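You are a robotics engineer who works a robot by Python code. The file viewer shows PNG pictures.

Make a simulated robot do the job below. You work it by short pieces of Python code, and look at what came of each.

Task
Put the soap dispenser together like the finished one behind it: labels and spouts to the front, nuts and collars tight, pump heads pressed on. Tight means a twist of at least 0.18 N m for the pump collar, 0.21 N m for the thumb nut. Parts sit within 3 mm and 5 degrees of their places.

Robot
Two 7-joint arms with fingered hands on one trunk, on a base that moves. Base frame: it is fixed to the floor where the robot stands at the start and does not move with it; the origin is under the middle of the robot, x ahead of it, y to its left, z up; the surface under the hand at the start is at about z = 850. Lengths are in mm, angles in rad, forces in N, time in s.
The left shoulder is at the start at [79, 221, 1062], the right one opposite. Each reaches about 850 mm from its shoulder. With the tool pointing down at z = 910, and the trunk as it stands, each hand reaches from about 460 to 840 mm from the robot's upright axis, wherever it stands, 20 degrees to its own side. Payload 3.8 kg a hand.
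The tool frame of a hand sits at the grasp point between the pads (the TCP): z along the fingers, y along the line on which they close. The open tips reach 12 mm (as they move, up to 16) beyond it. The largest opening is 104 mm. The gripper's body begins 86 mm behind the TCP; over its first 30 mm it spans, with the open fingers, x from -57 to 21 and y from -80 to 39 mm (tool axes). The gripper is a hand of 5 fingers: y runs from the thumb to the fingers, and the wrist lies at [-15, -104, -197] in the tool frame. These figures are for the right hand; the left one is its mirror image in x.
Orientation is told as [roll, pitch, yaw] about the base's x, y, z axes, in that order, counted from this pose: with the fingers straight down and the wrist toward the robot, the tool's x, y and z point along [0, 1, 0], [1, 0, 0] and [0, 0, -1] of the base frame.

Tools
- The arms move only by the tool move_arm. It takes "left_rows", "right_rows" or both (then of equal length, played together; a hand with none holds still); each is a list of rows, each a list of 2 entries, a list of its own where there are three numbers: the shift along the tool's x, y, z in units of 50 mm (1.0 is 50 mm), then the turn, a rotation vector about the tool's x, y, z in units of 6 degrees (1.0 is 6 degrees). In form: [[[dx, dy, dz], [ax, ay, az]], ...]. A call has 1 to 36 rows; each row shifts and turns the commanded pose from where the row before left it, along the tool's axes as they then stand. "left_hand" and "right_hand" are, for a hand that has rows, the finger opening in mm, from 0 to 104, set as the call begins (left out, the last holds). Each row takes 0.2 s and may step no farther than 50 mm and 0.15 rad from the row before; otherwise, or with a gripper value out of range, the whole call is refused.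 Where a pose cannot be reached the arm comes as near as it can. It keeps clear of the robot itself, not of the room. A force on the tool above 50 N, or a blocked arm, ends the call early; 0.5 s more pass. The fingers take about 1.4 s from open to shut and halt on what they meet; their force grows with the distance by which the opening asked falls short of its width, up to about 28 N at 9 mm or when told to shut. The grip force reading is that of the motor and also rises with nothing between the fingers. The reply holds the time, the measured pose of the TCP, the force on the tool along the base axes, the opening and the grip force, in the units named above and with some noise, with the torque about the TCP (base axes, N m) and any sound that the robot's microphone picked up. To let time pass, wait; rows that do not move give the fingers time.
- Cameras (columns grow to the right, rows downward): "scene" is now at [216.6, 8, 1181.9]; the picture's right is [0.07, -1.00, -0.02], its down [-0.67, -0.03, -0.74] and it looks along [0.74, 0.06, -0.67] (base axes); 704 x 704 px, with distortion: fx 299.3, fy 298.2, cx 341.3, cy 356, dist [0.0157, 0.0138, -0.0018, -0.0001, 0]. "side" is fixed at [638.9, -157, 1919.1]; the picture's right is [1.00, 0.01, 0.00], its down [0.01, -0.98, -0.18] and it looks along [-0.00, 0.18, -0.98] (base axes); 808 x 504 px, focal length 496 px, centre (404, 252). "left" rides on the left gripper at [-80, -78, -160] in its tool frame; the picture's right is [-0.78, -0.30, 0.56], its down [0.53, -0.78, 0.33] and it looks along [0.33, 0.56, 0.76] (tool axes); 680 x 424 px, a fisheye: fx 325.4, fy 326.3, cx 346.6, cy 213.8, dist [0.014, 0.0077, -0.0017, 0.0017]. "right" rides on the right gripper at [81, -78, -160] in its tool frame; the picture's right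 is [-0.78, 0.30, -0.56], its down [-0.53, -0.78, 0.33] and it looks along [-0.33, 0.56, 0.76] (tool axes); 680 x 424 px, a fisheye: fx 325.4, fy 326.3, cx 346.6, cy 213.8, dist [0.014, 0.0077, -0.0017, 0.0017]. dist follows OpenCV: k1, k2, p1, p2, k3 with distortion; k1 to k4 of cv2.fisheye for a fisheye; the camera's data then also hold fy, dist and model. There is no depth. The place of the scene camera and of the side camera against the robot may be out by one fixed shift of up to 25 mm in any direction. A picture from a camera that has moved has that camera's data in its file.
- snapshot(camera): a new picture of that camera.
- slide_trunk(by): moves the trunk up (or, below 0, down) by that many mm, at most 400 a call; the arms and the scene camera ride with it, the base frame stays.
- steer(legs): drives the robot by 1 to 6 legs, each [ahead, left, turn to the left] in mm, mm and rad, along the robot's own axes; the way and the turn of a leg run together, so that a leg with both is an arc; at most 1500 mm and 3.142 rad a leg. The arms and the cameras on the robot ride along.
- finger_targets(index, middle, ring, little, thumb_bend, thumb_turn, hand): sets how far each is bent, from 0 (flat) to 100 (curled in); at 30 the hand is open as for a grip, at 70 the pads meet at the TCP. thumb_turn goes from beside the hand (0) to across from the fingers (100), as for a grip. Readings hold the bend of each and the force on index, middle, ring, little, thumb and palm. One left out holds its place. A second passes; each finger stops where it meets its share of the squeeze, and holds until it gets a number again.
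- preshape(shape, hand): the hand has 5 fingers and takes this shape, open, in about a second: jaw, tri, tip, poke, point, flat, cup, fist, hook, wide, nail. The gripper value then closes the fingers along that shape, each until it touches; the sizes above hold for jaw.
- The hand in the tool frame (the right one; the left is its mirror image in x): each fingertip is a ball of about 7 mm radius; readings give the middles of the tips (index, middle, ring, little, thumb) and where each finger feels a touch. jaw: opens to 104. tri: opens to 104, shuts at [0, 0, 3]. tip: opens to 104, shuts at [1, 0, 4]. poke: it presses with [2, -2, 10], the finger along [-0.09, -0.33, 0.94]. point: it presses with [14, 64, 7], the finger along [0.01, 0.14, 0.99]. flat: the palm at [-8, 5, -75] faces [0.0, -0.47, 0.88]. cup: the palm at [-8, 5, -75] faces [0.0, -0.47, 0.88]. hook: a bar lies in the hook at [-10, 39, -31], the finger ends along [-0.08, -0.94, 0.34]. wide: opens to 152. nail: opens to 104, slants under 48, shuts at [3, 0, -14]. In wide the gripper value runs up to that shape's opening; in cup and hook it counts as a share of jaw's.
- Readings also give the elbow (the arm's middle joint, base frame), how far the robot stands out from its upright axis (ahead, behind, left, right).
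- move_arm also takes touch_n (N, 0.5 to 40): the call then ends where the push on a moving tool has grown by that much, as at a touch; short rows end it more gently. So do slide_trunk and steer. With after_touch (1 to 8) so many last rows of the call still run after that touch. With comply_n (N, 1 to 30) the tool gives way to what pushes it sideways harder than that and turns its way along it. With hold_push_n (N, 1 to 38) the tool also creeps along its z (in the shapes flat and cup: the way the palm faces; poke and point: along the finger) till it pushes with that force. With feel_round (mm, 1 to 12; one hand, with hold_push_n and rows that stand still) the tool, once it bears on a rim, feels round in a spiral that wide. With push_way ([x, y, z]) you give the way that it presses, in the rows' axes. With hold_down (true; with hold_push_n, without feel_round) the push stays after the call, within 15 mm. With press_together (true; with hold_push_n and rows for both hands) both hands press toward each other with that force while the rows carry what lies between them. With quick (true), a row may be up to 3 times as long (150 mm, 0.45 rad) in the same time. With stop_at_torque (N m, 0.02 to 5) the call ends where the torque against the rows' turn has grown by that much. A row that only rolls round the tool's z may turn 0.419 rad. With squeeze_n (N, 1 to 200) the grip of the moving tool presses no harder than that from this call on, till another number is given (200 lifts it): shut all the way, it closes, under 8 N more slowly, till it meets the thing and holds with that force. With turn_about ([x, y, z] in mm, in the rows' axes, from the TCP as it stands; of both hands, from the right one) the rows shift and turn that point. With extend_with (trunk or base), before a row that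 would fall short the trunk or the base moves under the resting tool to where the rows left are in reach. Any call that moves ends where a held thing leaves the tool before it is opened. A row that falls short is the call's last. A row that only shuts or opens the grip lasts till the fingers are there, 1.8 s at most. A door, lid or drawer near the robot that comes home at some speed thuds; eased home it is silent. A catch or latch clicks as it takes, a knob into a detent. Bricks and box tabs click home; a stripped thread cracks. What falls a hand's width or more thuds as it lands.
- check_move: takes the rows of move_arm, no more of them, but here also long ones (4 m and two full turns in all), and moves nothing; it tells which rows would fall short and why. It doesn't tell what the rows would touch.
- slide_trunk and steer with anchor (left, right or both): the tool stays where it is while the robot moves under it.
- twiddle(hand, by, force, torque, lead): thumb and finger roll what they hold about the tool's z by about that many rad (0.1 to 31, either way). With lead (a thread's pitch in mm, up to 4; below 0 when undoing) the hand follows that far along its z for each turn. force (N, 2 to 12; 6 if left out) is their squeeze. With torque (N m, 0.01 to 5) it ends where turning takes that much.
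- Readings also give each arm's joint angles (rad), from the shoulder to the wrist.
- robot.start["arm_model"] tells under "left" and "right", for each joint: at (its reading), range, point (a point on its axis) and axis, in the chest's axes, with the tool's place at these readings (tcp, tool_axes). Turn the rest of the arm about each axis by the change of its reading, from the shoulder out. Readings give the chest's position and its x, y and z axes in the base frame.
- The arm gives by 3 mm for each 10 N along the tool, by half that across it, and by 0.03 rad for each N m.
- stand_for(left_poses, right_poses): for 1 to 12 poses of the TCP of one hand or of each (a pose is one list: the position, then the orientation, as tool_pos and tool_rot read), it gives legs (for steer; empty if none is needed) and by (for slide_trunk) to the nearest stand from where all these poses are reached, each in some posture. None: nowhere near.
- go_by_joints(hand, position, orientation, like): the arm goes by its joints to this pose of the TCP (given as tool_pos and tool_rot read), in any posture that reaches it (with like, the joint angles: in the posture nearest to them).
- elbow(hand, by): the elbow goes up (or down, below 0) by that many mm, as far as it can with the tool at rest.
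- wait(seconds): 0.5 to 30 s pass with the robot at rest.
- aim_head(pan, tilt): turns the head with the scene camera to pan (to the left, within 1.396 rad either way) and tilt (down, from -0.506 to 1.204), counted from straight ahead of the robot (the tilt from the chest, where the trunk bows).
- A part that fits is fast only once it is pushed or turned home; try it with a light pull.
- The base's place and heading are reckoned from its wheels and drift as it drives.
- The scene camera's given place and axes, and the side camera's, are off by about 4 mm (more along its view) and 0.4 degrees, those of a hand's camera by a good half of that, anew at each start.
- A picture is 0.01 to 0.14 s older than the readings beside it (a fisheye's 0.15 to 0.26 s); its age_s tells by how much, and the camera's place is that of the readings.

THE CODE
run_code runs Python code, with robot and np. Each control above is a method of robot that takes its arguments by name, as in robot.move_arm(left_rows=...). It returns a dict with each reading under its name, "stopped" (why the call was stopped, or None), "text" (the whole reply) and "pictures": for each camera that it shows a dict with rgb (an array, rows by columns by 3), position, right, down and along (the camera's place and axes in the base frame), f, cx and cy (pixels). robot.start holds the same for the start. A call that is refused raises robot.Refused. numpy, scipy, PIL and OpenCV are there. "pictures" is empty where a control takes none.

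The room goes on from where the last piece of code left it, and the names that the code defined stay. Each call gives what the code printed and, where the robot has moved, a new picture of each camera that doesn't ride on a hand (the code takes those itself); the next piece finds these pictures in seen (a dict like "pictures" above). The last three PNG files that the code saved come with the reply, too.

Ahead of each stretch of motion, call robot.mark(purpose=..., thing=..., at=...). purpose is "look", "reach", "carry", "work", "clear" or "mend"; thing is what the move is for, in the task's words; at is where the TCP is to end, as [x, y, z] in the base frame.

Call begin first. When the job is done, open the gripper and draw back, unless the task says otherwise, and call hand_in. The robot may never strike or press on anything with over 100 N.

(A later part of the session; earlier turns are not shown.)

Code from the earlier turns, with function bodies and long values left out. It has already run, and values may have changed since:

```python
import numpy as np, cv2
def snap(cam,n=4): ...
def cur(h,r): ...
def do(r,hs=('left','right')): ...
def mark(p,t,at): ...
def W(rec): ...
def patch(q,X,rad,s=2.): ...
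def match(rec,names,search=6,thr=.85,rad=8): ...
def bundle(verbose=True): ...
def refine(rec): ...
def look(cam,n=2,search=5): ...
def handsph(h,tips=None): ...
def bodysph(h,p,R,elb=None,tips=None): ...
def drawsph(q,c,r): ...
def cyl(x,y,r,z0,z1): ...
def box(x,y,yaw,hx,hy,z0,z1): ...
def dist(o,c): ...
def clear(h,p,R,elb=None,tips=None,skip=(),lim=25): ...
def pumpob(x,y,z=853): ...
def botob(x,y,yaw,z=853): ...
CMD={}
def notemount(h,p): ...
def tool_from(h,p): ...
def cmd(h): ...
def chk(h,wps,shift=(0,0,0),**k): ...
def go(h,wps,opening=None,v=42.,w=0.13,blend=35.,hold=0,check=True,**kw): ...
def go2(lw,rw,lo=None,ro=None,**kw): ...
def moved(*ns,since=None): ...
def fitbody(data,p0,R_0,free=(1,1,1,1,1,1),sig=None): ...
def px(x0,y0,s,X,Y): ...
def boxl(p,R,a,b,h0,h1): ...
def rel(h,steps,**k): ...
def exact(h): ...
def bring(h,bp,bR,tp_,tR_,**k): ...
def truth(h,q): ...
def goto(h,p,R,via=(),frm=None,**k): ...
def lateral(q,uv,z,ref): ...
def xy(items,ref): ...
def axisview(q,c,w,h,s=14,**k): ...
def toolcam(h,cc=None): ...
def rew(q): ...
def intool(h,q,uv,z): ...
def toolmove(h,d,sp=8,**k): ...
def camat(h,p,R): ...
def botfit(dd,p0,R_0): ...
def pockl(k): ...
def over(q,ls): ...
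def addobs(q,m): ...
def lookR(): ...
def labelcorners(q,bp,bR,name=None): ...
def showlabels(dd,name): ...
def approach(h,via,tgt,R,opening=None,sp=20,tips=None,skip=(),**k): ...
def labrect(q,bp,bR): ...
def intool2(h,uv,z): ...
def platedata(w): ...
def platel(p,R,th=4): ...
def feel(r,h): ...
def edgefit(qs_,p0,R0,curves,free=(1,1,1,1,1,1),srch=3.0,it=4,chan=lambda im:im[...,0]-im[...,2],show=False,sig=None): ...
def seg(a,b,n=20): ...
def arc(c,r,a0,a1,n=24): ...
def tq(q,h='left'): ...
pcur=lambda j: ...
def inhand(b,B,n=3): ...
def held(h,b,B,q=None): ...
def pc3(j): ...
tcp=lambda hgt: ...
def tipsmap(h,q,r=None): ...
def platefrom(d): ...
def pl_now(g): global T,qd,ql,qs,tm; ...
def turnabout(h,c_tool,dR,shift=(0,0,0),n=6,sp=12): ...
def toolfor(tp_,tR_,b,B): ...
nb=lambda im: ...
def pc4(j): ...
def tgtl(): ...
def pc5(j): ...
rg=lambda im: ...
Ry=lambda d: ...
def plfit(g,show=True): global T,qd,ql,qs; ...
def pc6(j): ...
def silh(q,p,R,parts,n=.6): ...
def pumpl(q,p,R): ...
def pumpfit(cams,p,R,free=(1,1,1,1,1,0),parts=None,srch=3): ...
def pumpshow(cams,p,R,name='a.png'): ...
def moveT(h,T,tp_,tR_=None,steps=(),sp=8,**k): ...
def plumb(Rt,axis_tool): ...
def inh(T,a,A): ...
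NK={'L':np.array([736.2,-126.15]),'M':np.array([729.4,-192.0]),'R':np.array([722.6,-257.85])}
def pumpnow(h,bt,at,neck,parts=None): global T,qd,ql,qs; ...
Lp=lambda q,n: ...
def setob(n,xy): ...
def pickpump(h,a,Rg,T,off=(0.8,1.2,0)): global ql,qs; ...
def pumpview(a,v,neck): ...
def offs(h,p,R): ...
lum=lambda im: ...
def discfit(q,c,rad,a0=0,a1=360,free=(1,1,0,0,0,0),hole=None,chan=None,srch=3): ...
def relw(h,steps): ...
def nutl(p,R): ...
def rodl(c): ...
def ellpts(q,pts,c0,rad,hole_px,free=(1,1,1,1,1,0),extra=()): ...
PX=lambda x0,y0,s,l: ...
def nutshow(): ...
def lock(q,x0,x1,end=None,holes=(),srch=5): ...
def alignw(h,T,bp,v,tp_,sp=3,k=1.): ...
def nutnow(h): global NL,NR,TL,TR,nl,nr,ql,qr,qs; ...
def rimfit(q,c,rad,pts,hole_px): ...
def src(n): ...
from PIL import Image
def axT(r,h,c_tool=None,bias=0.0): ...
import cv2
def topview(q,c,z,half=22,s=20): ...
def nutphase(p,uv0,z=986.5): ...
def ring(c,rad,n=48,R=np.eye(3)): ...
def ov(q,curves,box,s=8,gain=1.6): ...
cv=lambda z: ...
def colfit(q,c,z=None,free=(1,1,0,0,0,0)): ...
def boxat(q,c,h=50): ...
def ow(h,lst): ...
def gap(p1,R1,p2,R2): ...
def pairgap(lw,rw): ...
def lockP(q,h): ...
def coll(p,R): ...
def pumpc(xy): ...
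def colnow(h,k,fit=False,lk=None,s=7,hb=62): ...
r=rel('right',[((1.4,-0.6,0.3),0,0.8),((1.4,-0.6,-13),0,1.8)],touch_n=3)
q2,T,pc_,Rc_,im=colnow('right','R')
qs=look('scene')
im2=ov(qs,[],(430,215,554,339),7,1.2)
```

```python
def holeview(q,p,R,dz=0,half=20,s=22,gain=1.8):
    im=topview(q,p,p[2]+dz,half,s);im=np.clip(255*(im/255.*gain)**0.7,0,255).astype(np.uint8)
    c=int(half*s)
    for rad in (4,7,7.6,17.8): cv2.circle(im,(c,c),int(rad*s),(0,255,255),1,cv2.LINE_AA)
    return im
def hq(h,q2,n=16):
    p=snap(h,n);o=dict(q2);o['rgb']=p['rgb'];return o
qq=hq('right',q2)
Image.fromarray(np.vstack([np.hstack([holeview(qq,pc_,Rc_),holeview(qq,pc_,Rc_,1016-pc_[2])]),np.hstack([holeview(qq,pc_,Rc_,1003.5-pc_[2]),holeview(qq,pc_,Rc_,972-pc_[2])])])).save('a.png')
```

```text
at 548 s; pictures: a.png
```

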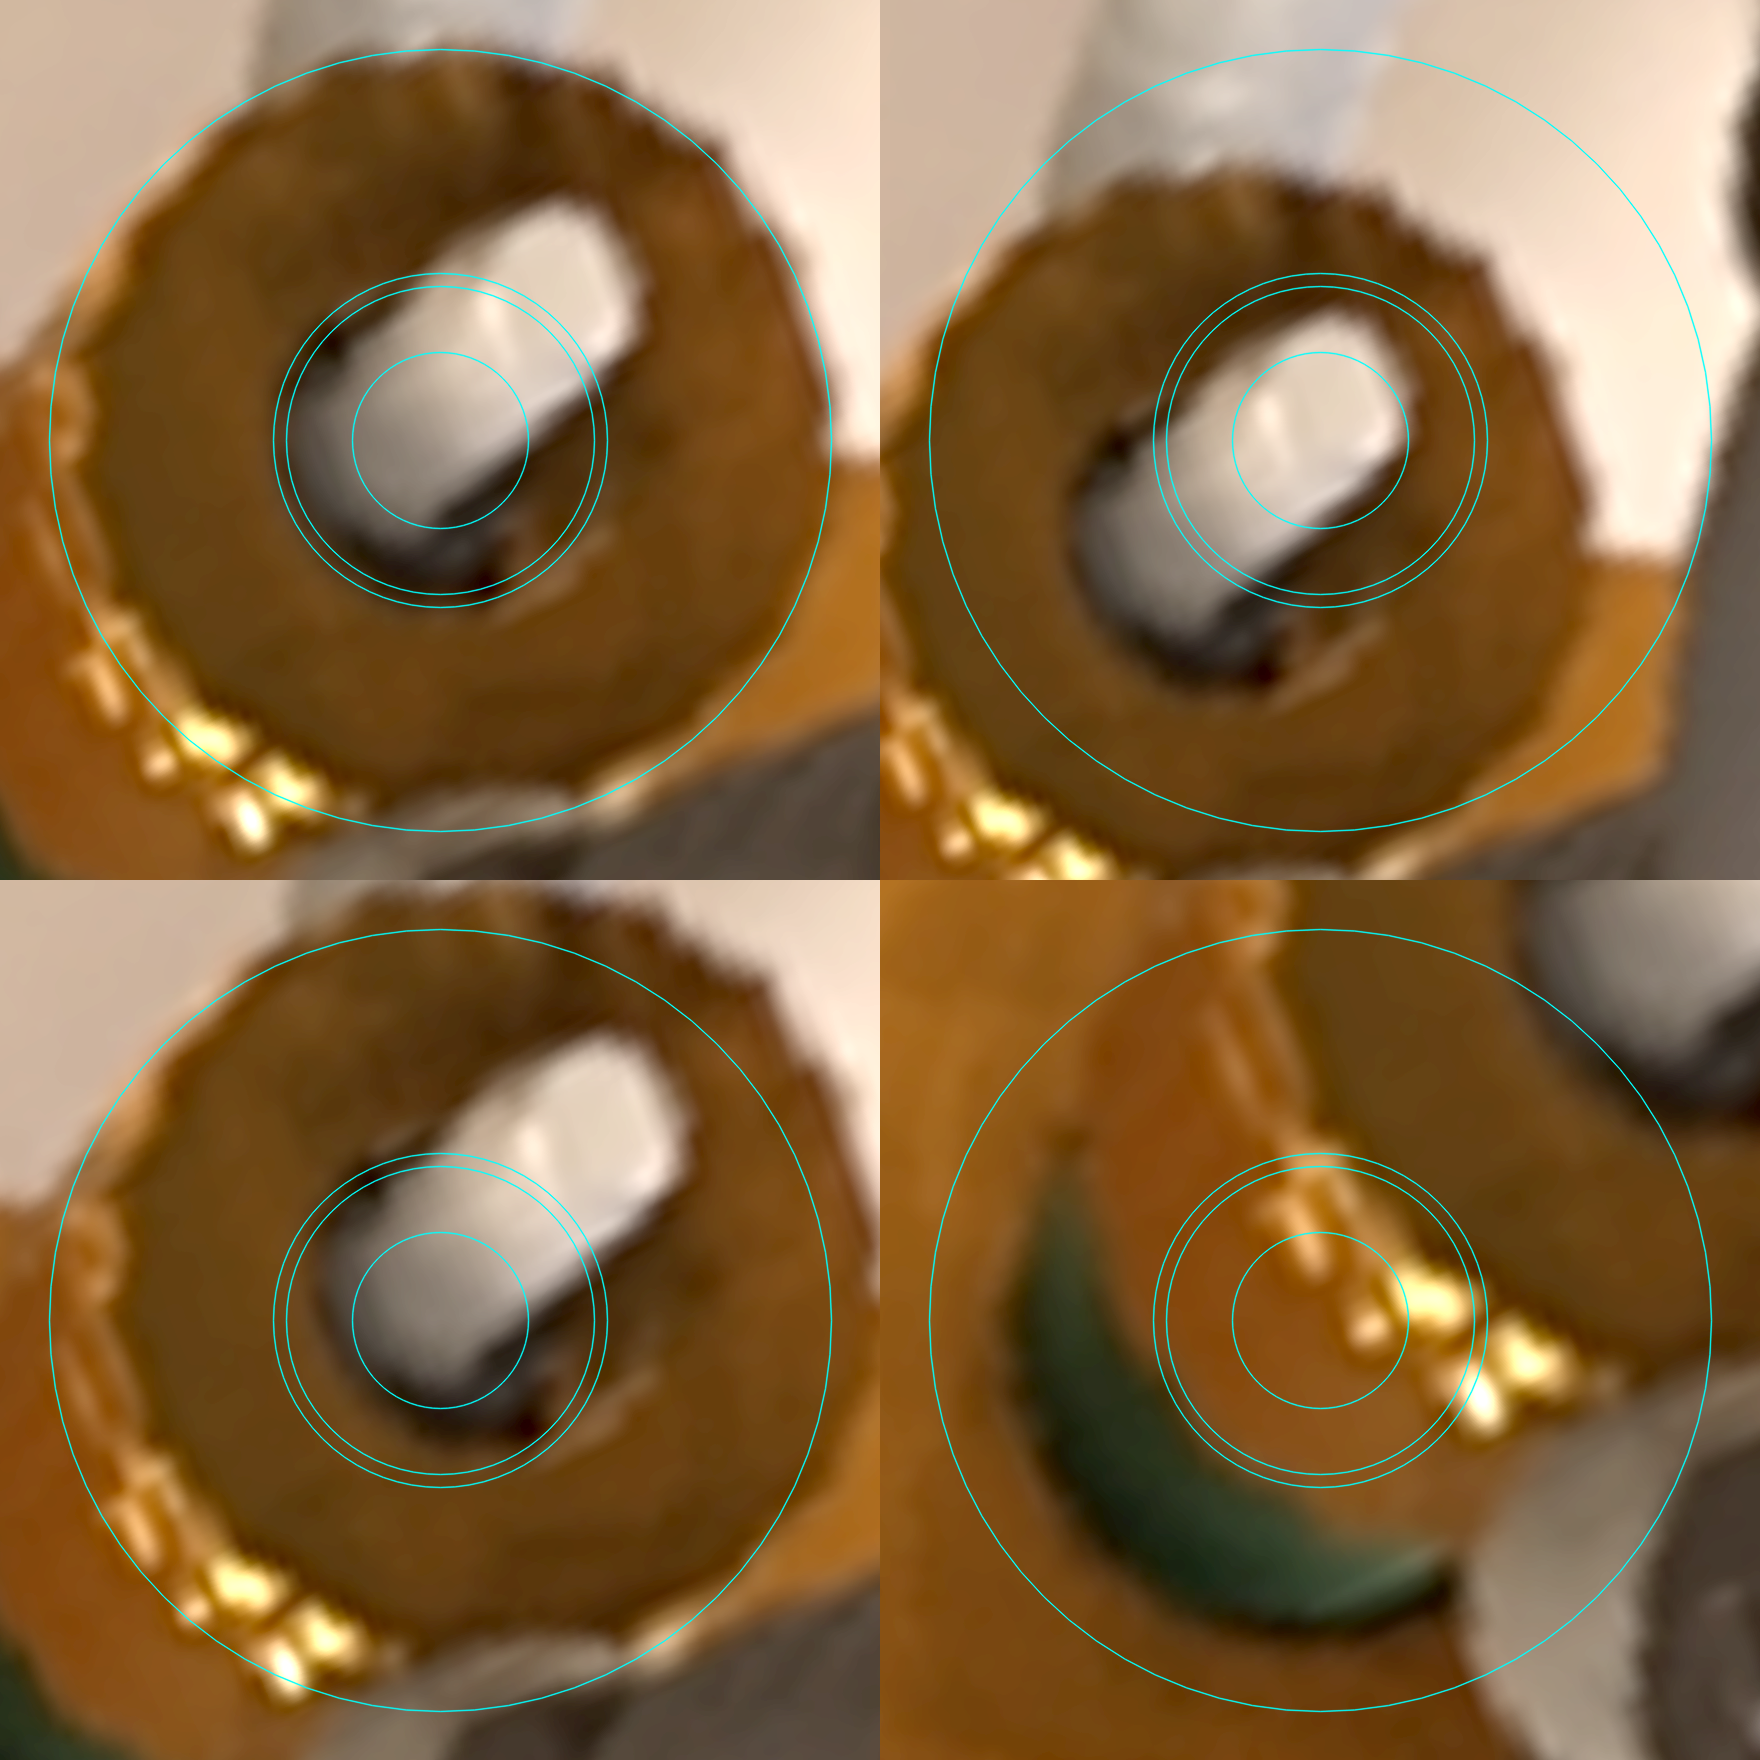

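```python
r=rel('right',[((0,0,3.2),0,1.8)])
q2,T,pc_,Rc_,im=colnow('right','R');feel(r,'right')
def four(h,q2,pc_,Rc_):
    qq=hq(h,q2)
    Image.fromarray(np.vstack([np.hstack([holeview(qq,pc_,Rc_),holeview(qq,pc_,Rc_,1016-pc_[2])]),np.hstack([cv2.resize(im,(880,880)),holeview(qq,pc_,Rc_,972-pc_[2])])])).save('a.png')
four('right',q2,pc_,Rc_)
```

```text
t 549.5 stopped: None
right [721.5, -261.2, 1006.4] [ 0.1 -0.2  0. ] F [0.1, 0.4, -0.1] T [0.02, 0.0, 0.04] open 30.3 grip 6.8 [6.0, 0.0, 0.1, 0.0, 6.1, 0.1]
right joints allow a turn about the tool's z of: [1.92, -0.349]
exact [ 721.43 -261.5  1005.84] [ 0.12 -0.15  0.03] elbow [352.4, -449.5, 1118.3]
right 245 5 marks, px 0.94 nz [-0.1  -0.11  0.02] [-0.02  0.05 -0.04]
edgefit [ 727.34 -193.59  972.  ] [ 0.    0.   84.15] n 115 med px 0.22
right TCP [ 723.05 -260.72 1005.27] collar top - neck [   0.55   -2.18 1008.11] tilt [-0.08 -0.23]
[0.2, 22.3, 3.6] [-8.3, -1.7, -58.3] [-0.2, -21.8, 2.9] ['right_touch: [[-0.4, 18.1, 3.8], -, -, -, [-1.0, -17.2, 3.2]]']
at 550 s; pictures: scene, side, a.png
```

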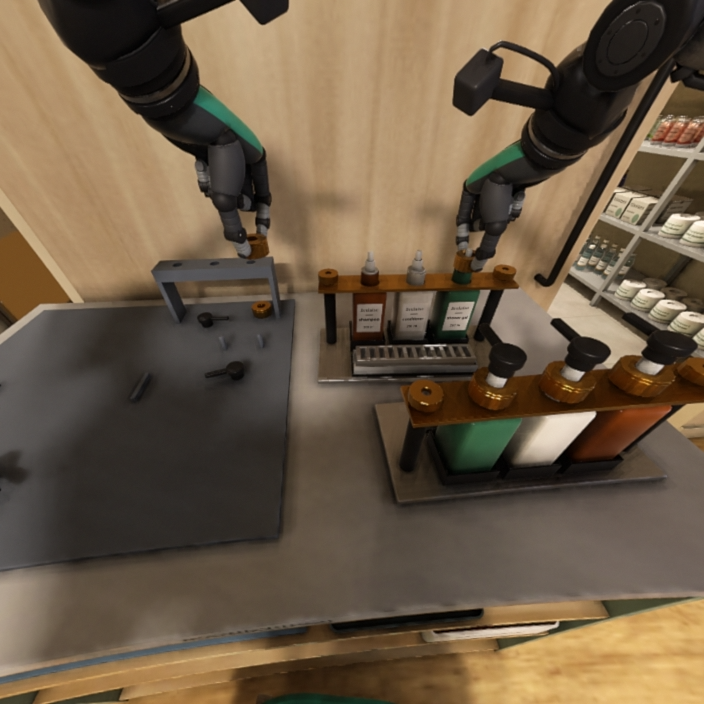

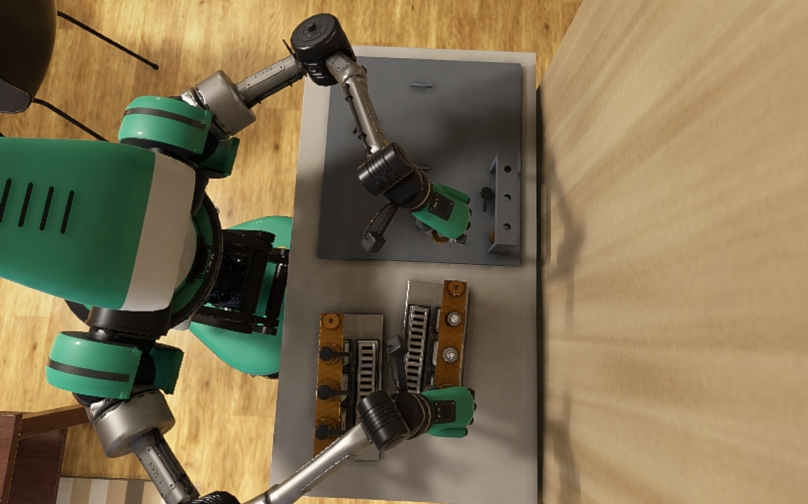

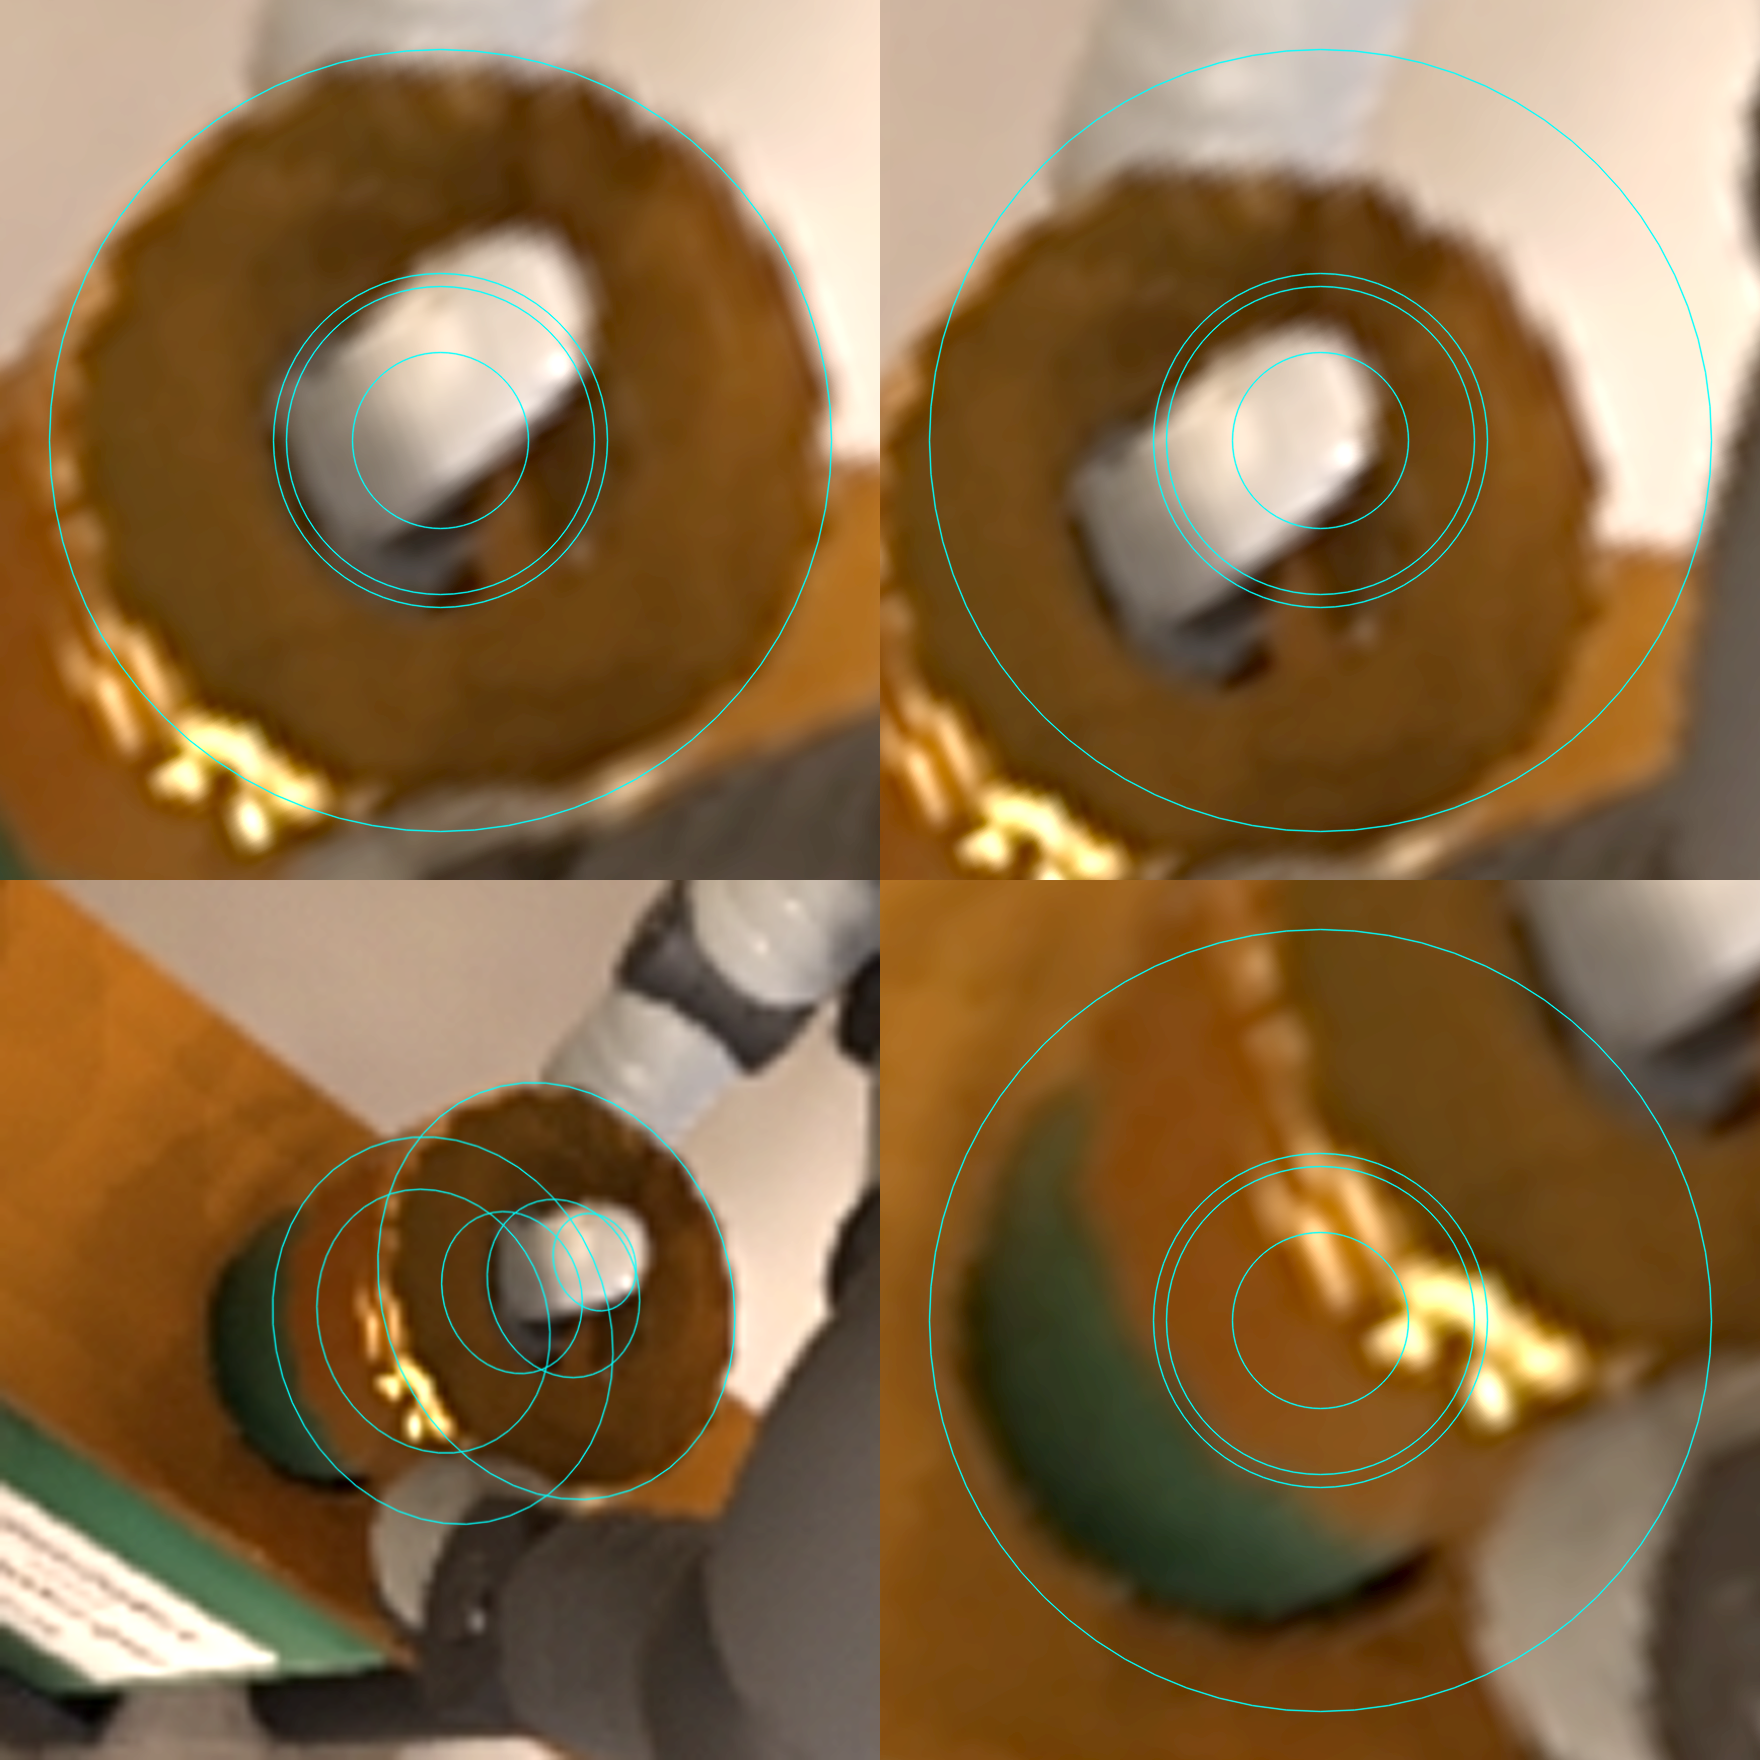

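```python
r=rel('right',[((0.7,-0.3,-0.5),0,0.8),((0.7,-0.3,-15),0,1.8)],touch_n=3)
q2,T,pc_,Rc_,im=colnow('right','R');feel(r,'right')
four('right',q2,pc_,Rc_)
```

```text
t 551.1 stopped: stopped in row 5 (right hand): the force on the tool changed by as much as was asked; the commanded pose now lies on the row's line, as far along as the tool got
right [721.7, -261.1, 1003.5] [ 0.1 -0.3  0. ] F [0.1, 0.0, 1.2] T [-0.03, -0.02, -0.01] open 30.4 grip 7.1 [6.1, 0.0, 0.0, 0.0, 6.4, 0.1]
right joints allow a turn about the tool's z of: [1.92, -0.349] | stopped in row 5 (right hand): the force on the tool changed by as much as was asked; the commanded pose now lies on the row's line, as far along as the tool got
exact [ 721.56 -260.55 1003.99] [ 0.07 -0.26  0.03] elbow [350.0, -449.8, 1116.5]
right 246 5 marks, px 0.69 nz [ 0.08 -0.07  0.13] [-0.01  0.03 -0.02]
edgefit [ 727.11 -193.1   972.  ] [ 0.    0.   84.15] n 113 med px 0.26
right TCP [ 723.58 -259.32 1004.58] collar top - neck [   1.07   -0.77 1007.42] tilt [-0.21 -0.14]
[0.2, 22.3, 3.6] [-8.3, -1.7, -58.3] [-0.2, -22.4, 3.5] ['right_touch: [[-0.3, 17.7, 4.0], -, -, -, [0.3, -17.7, 3.4]]']
at 551 s; pictures: scene, side, a.png
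```

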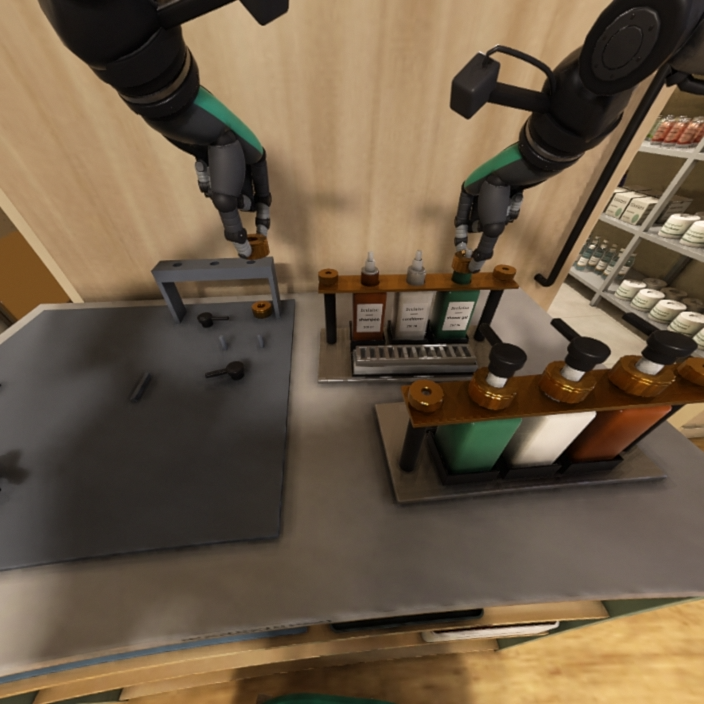

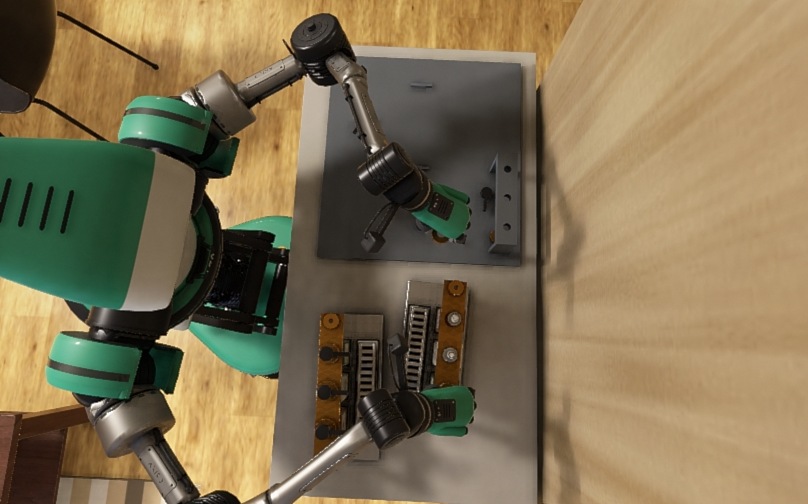

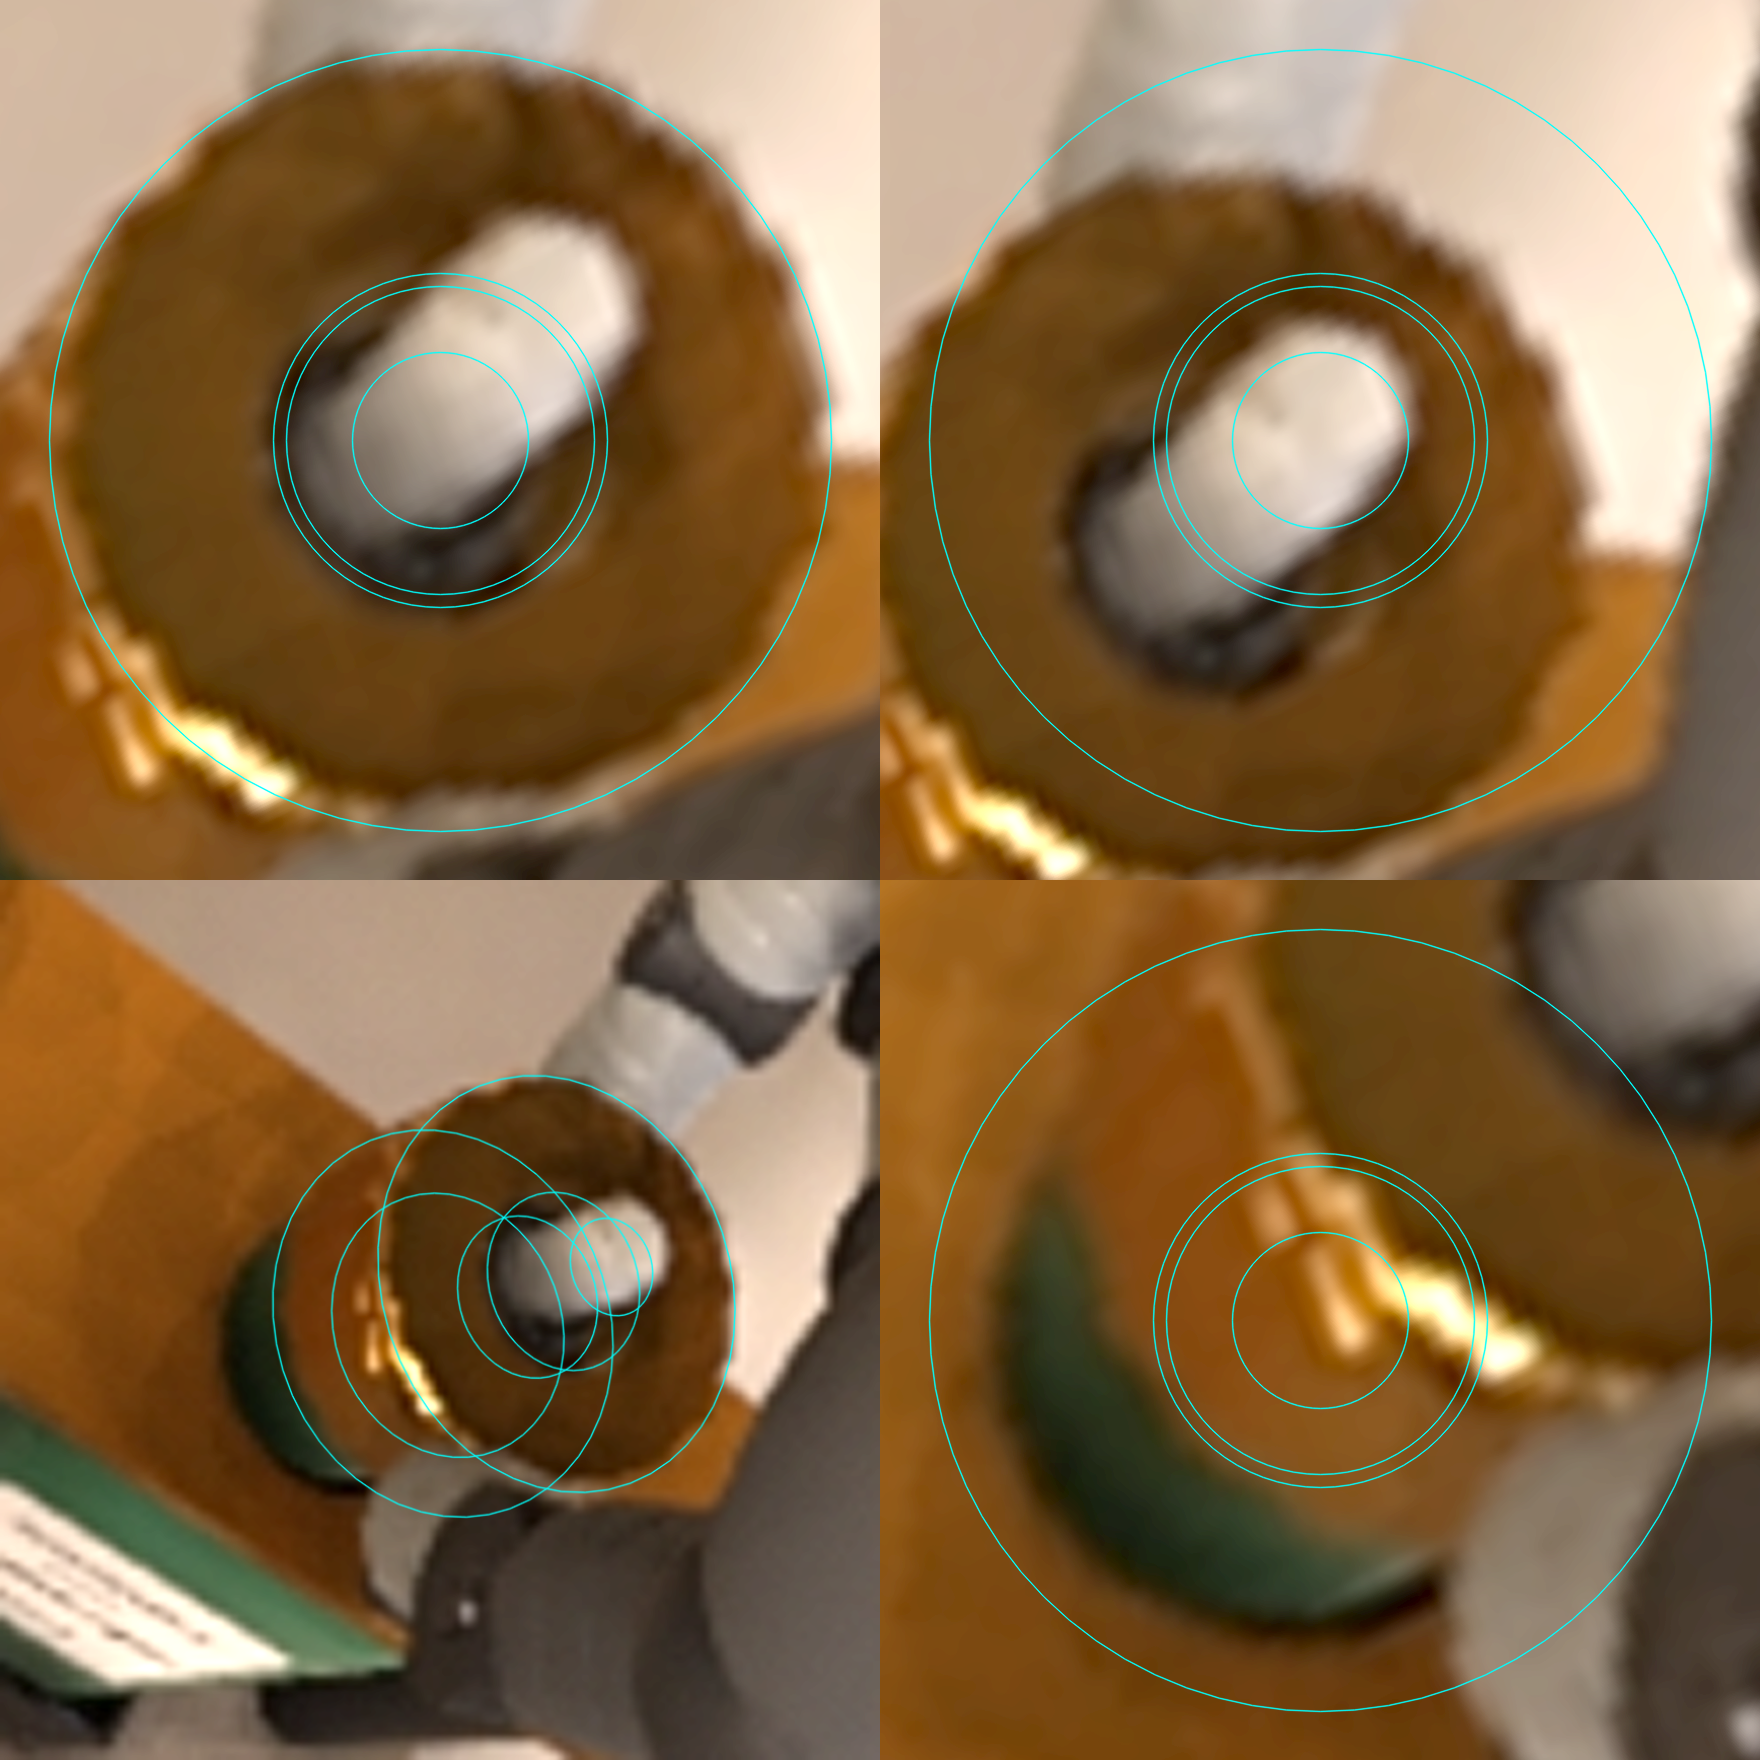

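```python
r=robot.move_arm(right_rows=[[[0,0,0],[0,0,0]]]*3,right_hand=0,squeeze_n=12,hold_push_n=4,feel_round=2.5);do(r,('right',));CMD['right']=None
print(r['text'][-400:])
q2,T,pc_,Rc_,im=colnow('right','R');feel(r,'right')
four('right',q2,pc_,Rc_)
```

```text
t 554.9 stopped: stopped in row 3 (right hand): it sank and bears again, or is held from two sides; the commanded pose is now the measured one
right [721.9, -260.8, 998.6] [0.2 0.5 0. ] F [0.2, 0.6, 2.0] T [0.0, 0.0, -0.03] open 29.8 grip 11.6 [12.0, 0.0, 0.1, 0.1, 12.4, 0.1]
right joints allow a turn about the tool's z of: [1.92, -0.349] | the right tool went since the first touch: [0.3, -0.1, -5.6] | stopped in row 3 (right hand): it sank and bears again, or is held from two sides; the commanded pose is now the measured one
eft (down, up): [-152.0, 304.0]
robot x, y, heading: [122.4, 3.0, -0.173]
stands out: [681.0, 365.0, 476.0, 473.0]
chest position: [163.0, -6.0, 1073.4]
chest axes: [[0.956, -0.169, -0.2397], [0.1741, 0.9847, -0.0001], [0.236, -0.0416, 0.9708]]
head pan, tilt: [0.07, 0.496]
stopped in row 3 (right hand): it sank and bears again, or is held from two sides; the commanded pose is now the measured one
right 247 5 marks, px 0.78 nz [0.52 0.02 0.14] [-0.02  0.03 -0.06]
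edgefit [ 727.13 -193.74  972.  ] [ 0.    0.   84.15] n 115 med px 0.25
right TCP [ 723.74 -259.2   998.52] collar top - neck [   1.28   -0.67 1001.35] tilt [ 0.71 -0.45]
[0.2, 22.3, 3.6] [-8.3, -1.7, -58.3] [-0.2, -22.4, 3.5] ['right_touch: [[-0.1, 18.4, 3.9], -, -, -, [-0.1, -18.0, 3.6]]']
at 555 s; pictures: scene, side, a.png
```

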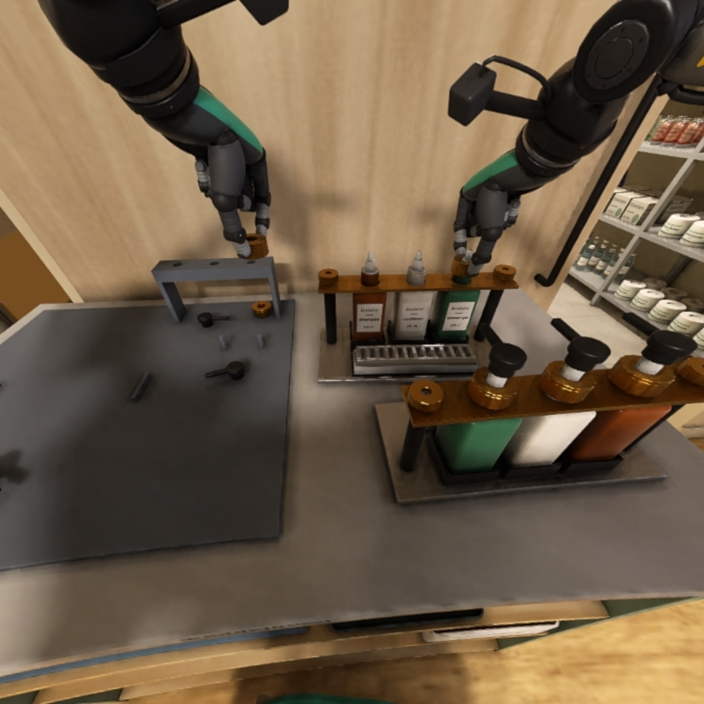

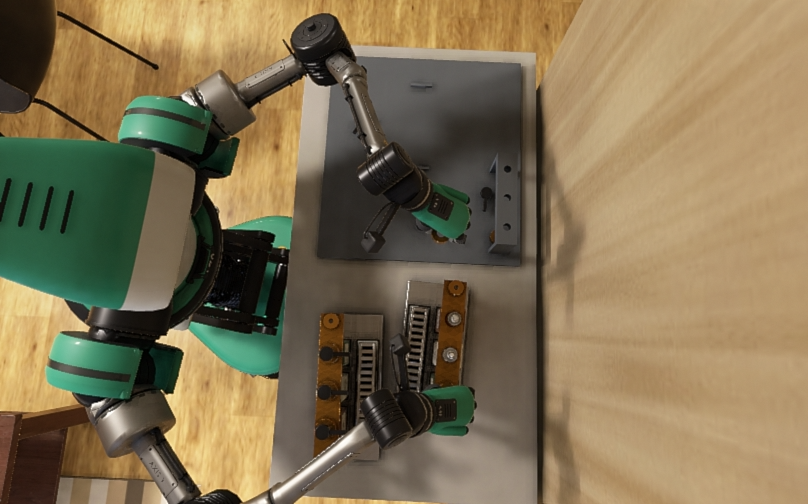

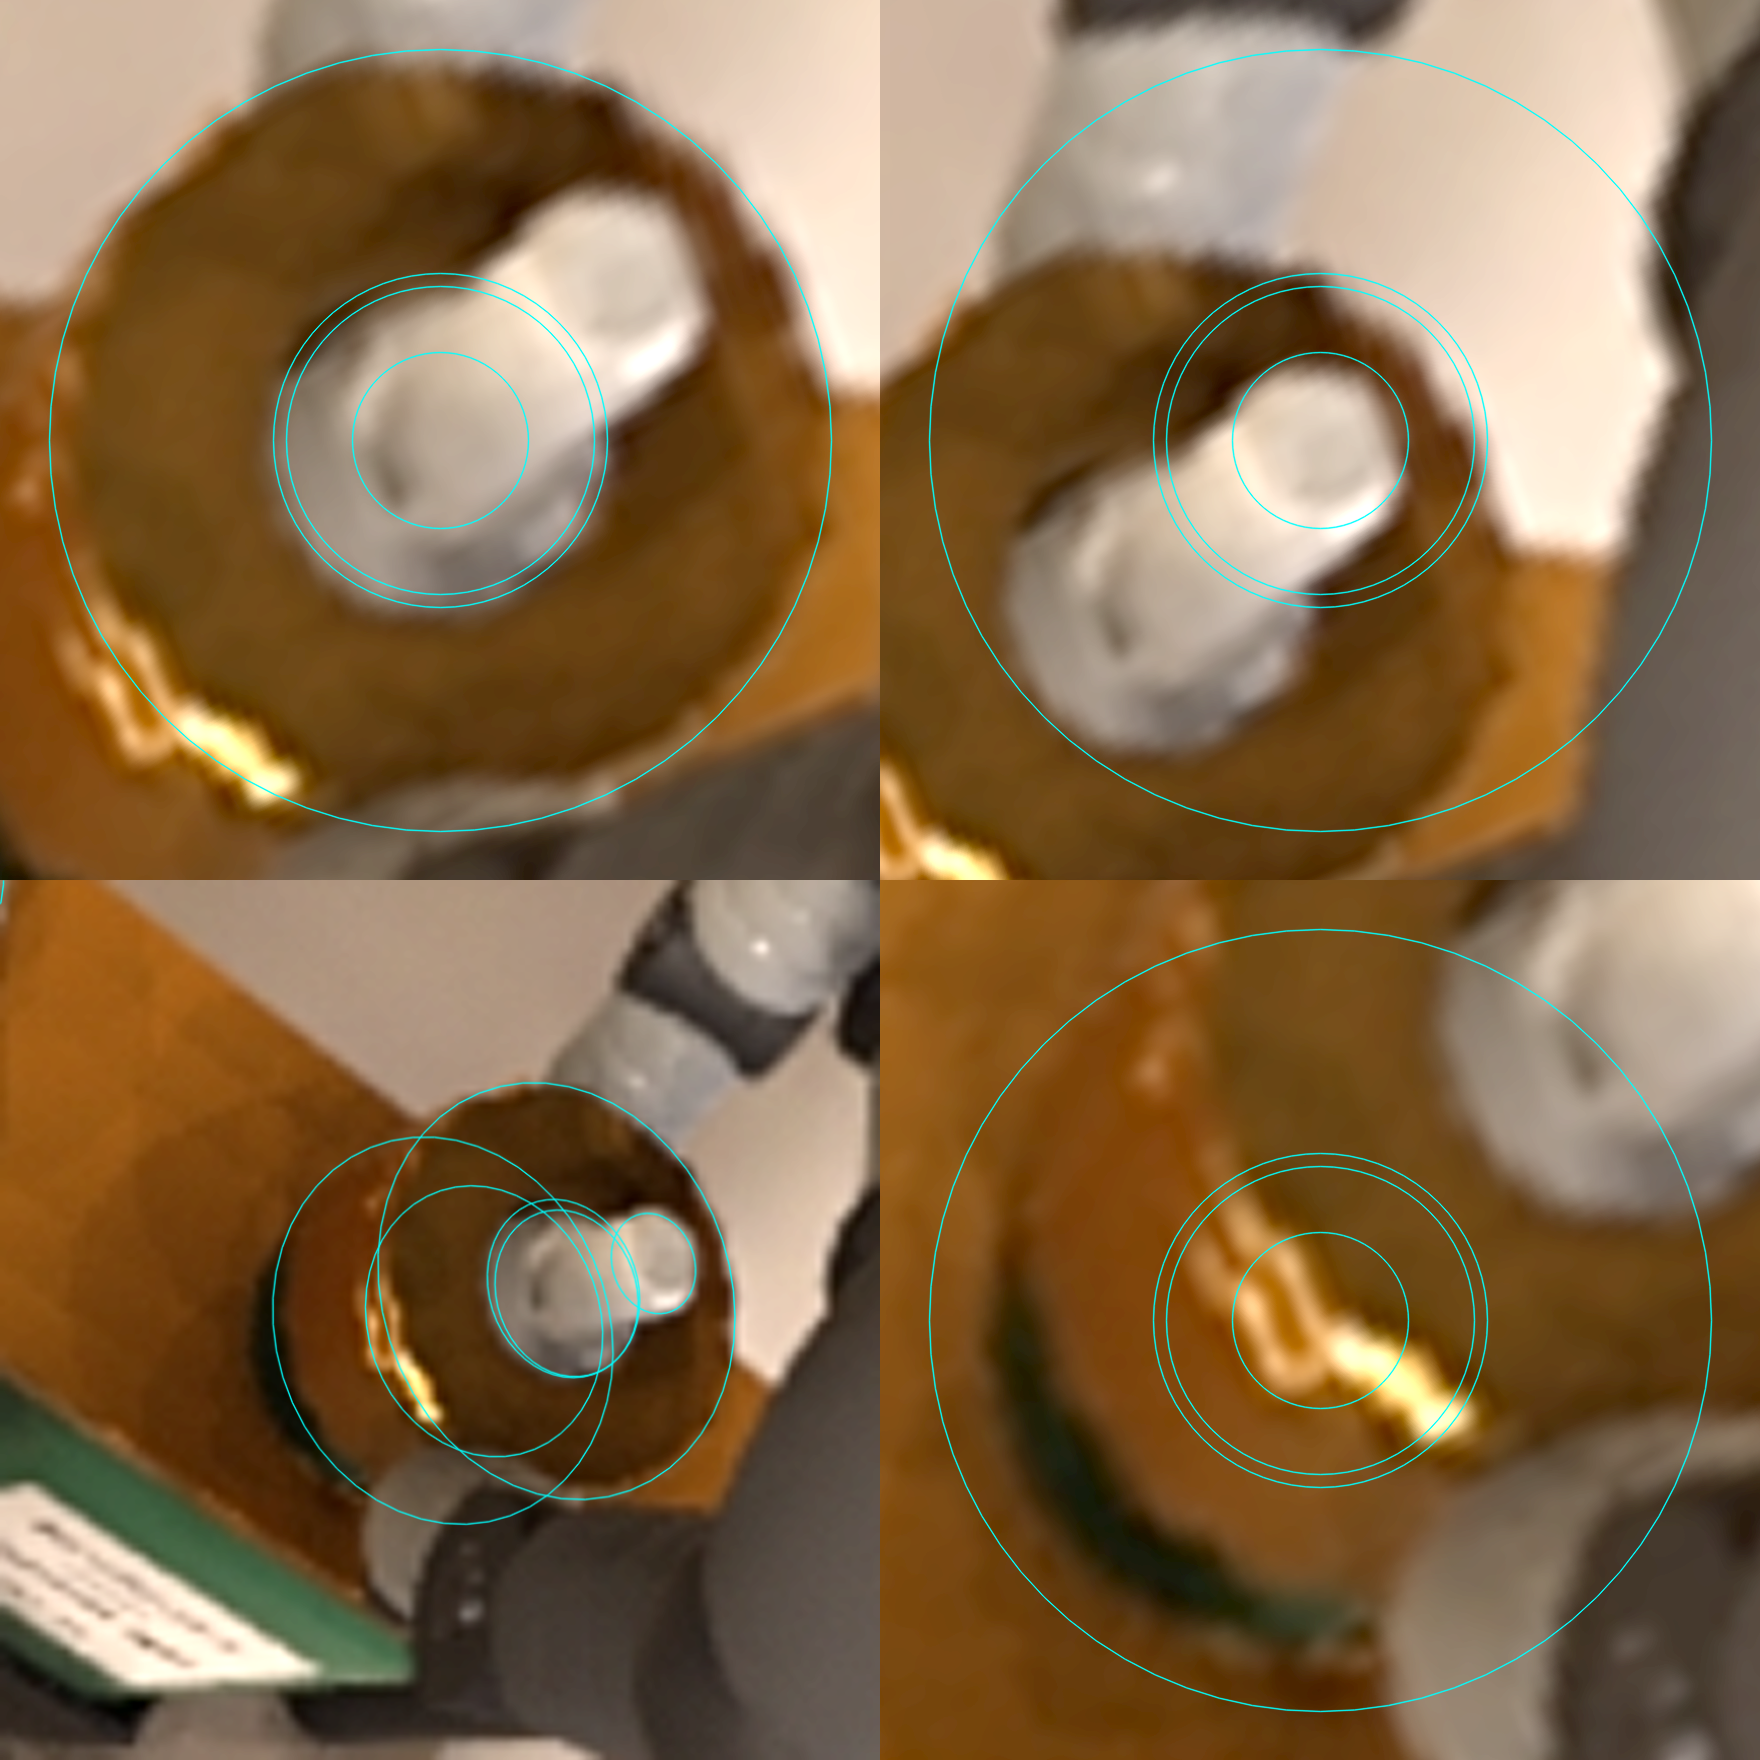

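```python
mark('work','pump collar',[722.6,-258,993])
r=robot.twiddle(hand='right',by=8,force=8,torque=0.09,lead=2.5);do(r,('right',));CMD['right']=None
print(r['text'][-120:])
def colz(h,k,z0,lk=None):
    """collar on its neck: height from the top rim, axis taken as the neck's"""
    q=look(h);T=truth(h,q);q2,sh=lock(q,*lk) if lk else lockP(q,h);T=(T[0]+sh,T[1])
    p=discfit(q2,(*NK[k],z0),17.7,20,160,srch=4)
    print('TCP',T[0],'collar in tool',T[1].T@(p-T[0]))
    return q2,T,p
q2,T,p=colz('right','R',998)
qs=look('scene')
im=ov(q2,coll(p,np.eye(3))+pumpc(NK['R']),boxat(q2,p-[0,0,10],62),7)
im2=ov(qs,[ring((*NK['R'],z),17.8) for z in (995.5,1001)],(430,215,554,339),7,1.2)
Image.fromarray(np.hstack([im,im2])).save('a.png')
```

```text
t 579.3 stopped: None
right [722.5, -261.5, 995.7] [0.2 0.6 0. ] F [0.4, -0.4, 0.0] T [0.02, 0.0, 0.01] open 36.3 grip 0.0 [0.1, 0.0, 0.0, 0.0, 0.1, 0.0]
fingers rolled: 7.976 | strokes: 12
.2398], [0.174, 0.9847, 0.0], [0.2362, -0.0417, 0.9708]]
head pan, tilt: [0.07, 0.496]
fingers rolled: 7.976
strokes: 12
right 248 5 marks, px 0.92 nz [ 0.24  0.88 -0.42] [ 0.02  0.05 -0.01]
edgefit [ 727.19 -193.48  972.  ] [ 0.    0.   84.15] n 116 med px 0.32
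edgefit [ 722.5  -256.94  998.  ] [0. 0. 0.] n 30 med px 0.17
TCP [ 723.83 -259.54  995.74] collar in tool [ 2.61 -1.36 -2.23]
scene 249 11 marks, px 0.38 nz [-0.55  0.25  0.53] [ 0.    0.05 -0.08]
at 579 s; pictures: scene, side, a.png
```

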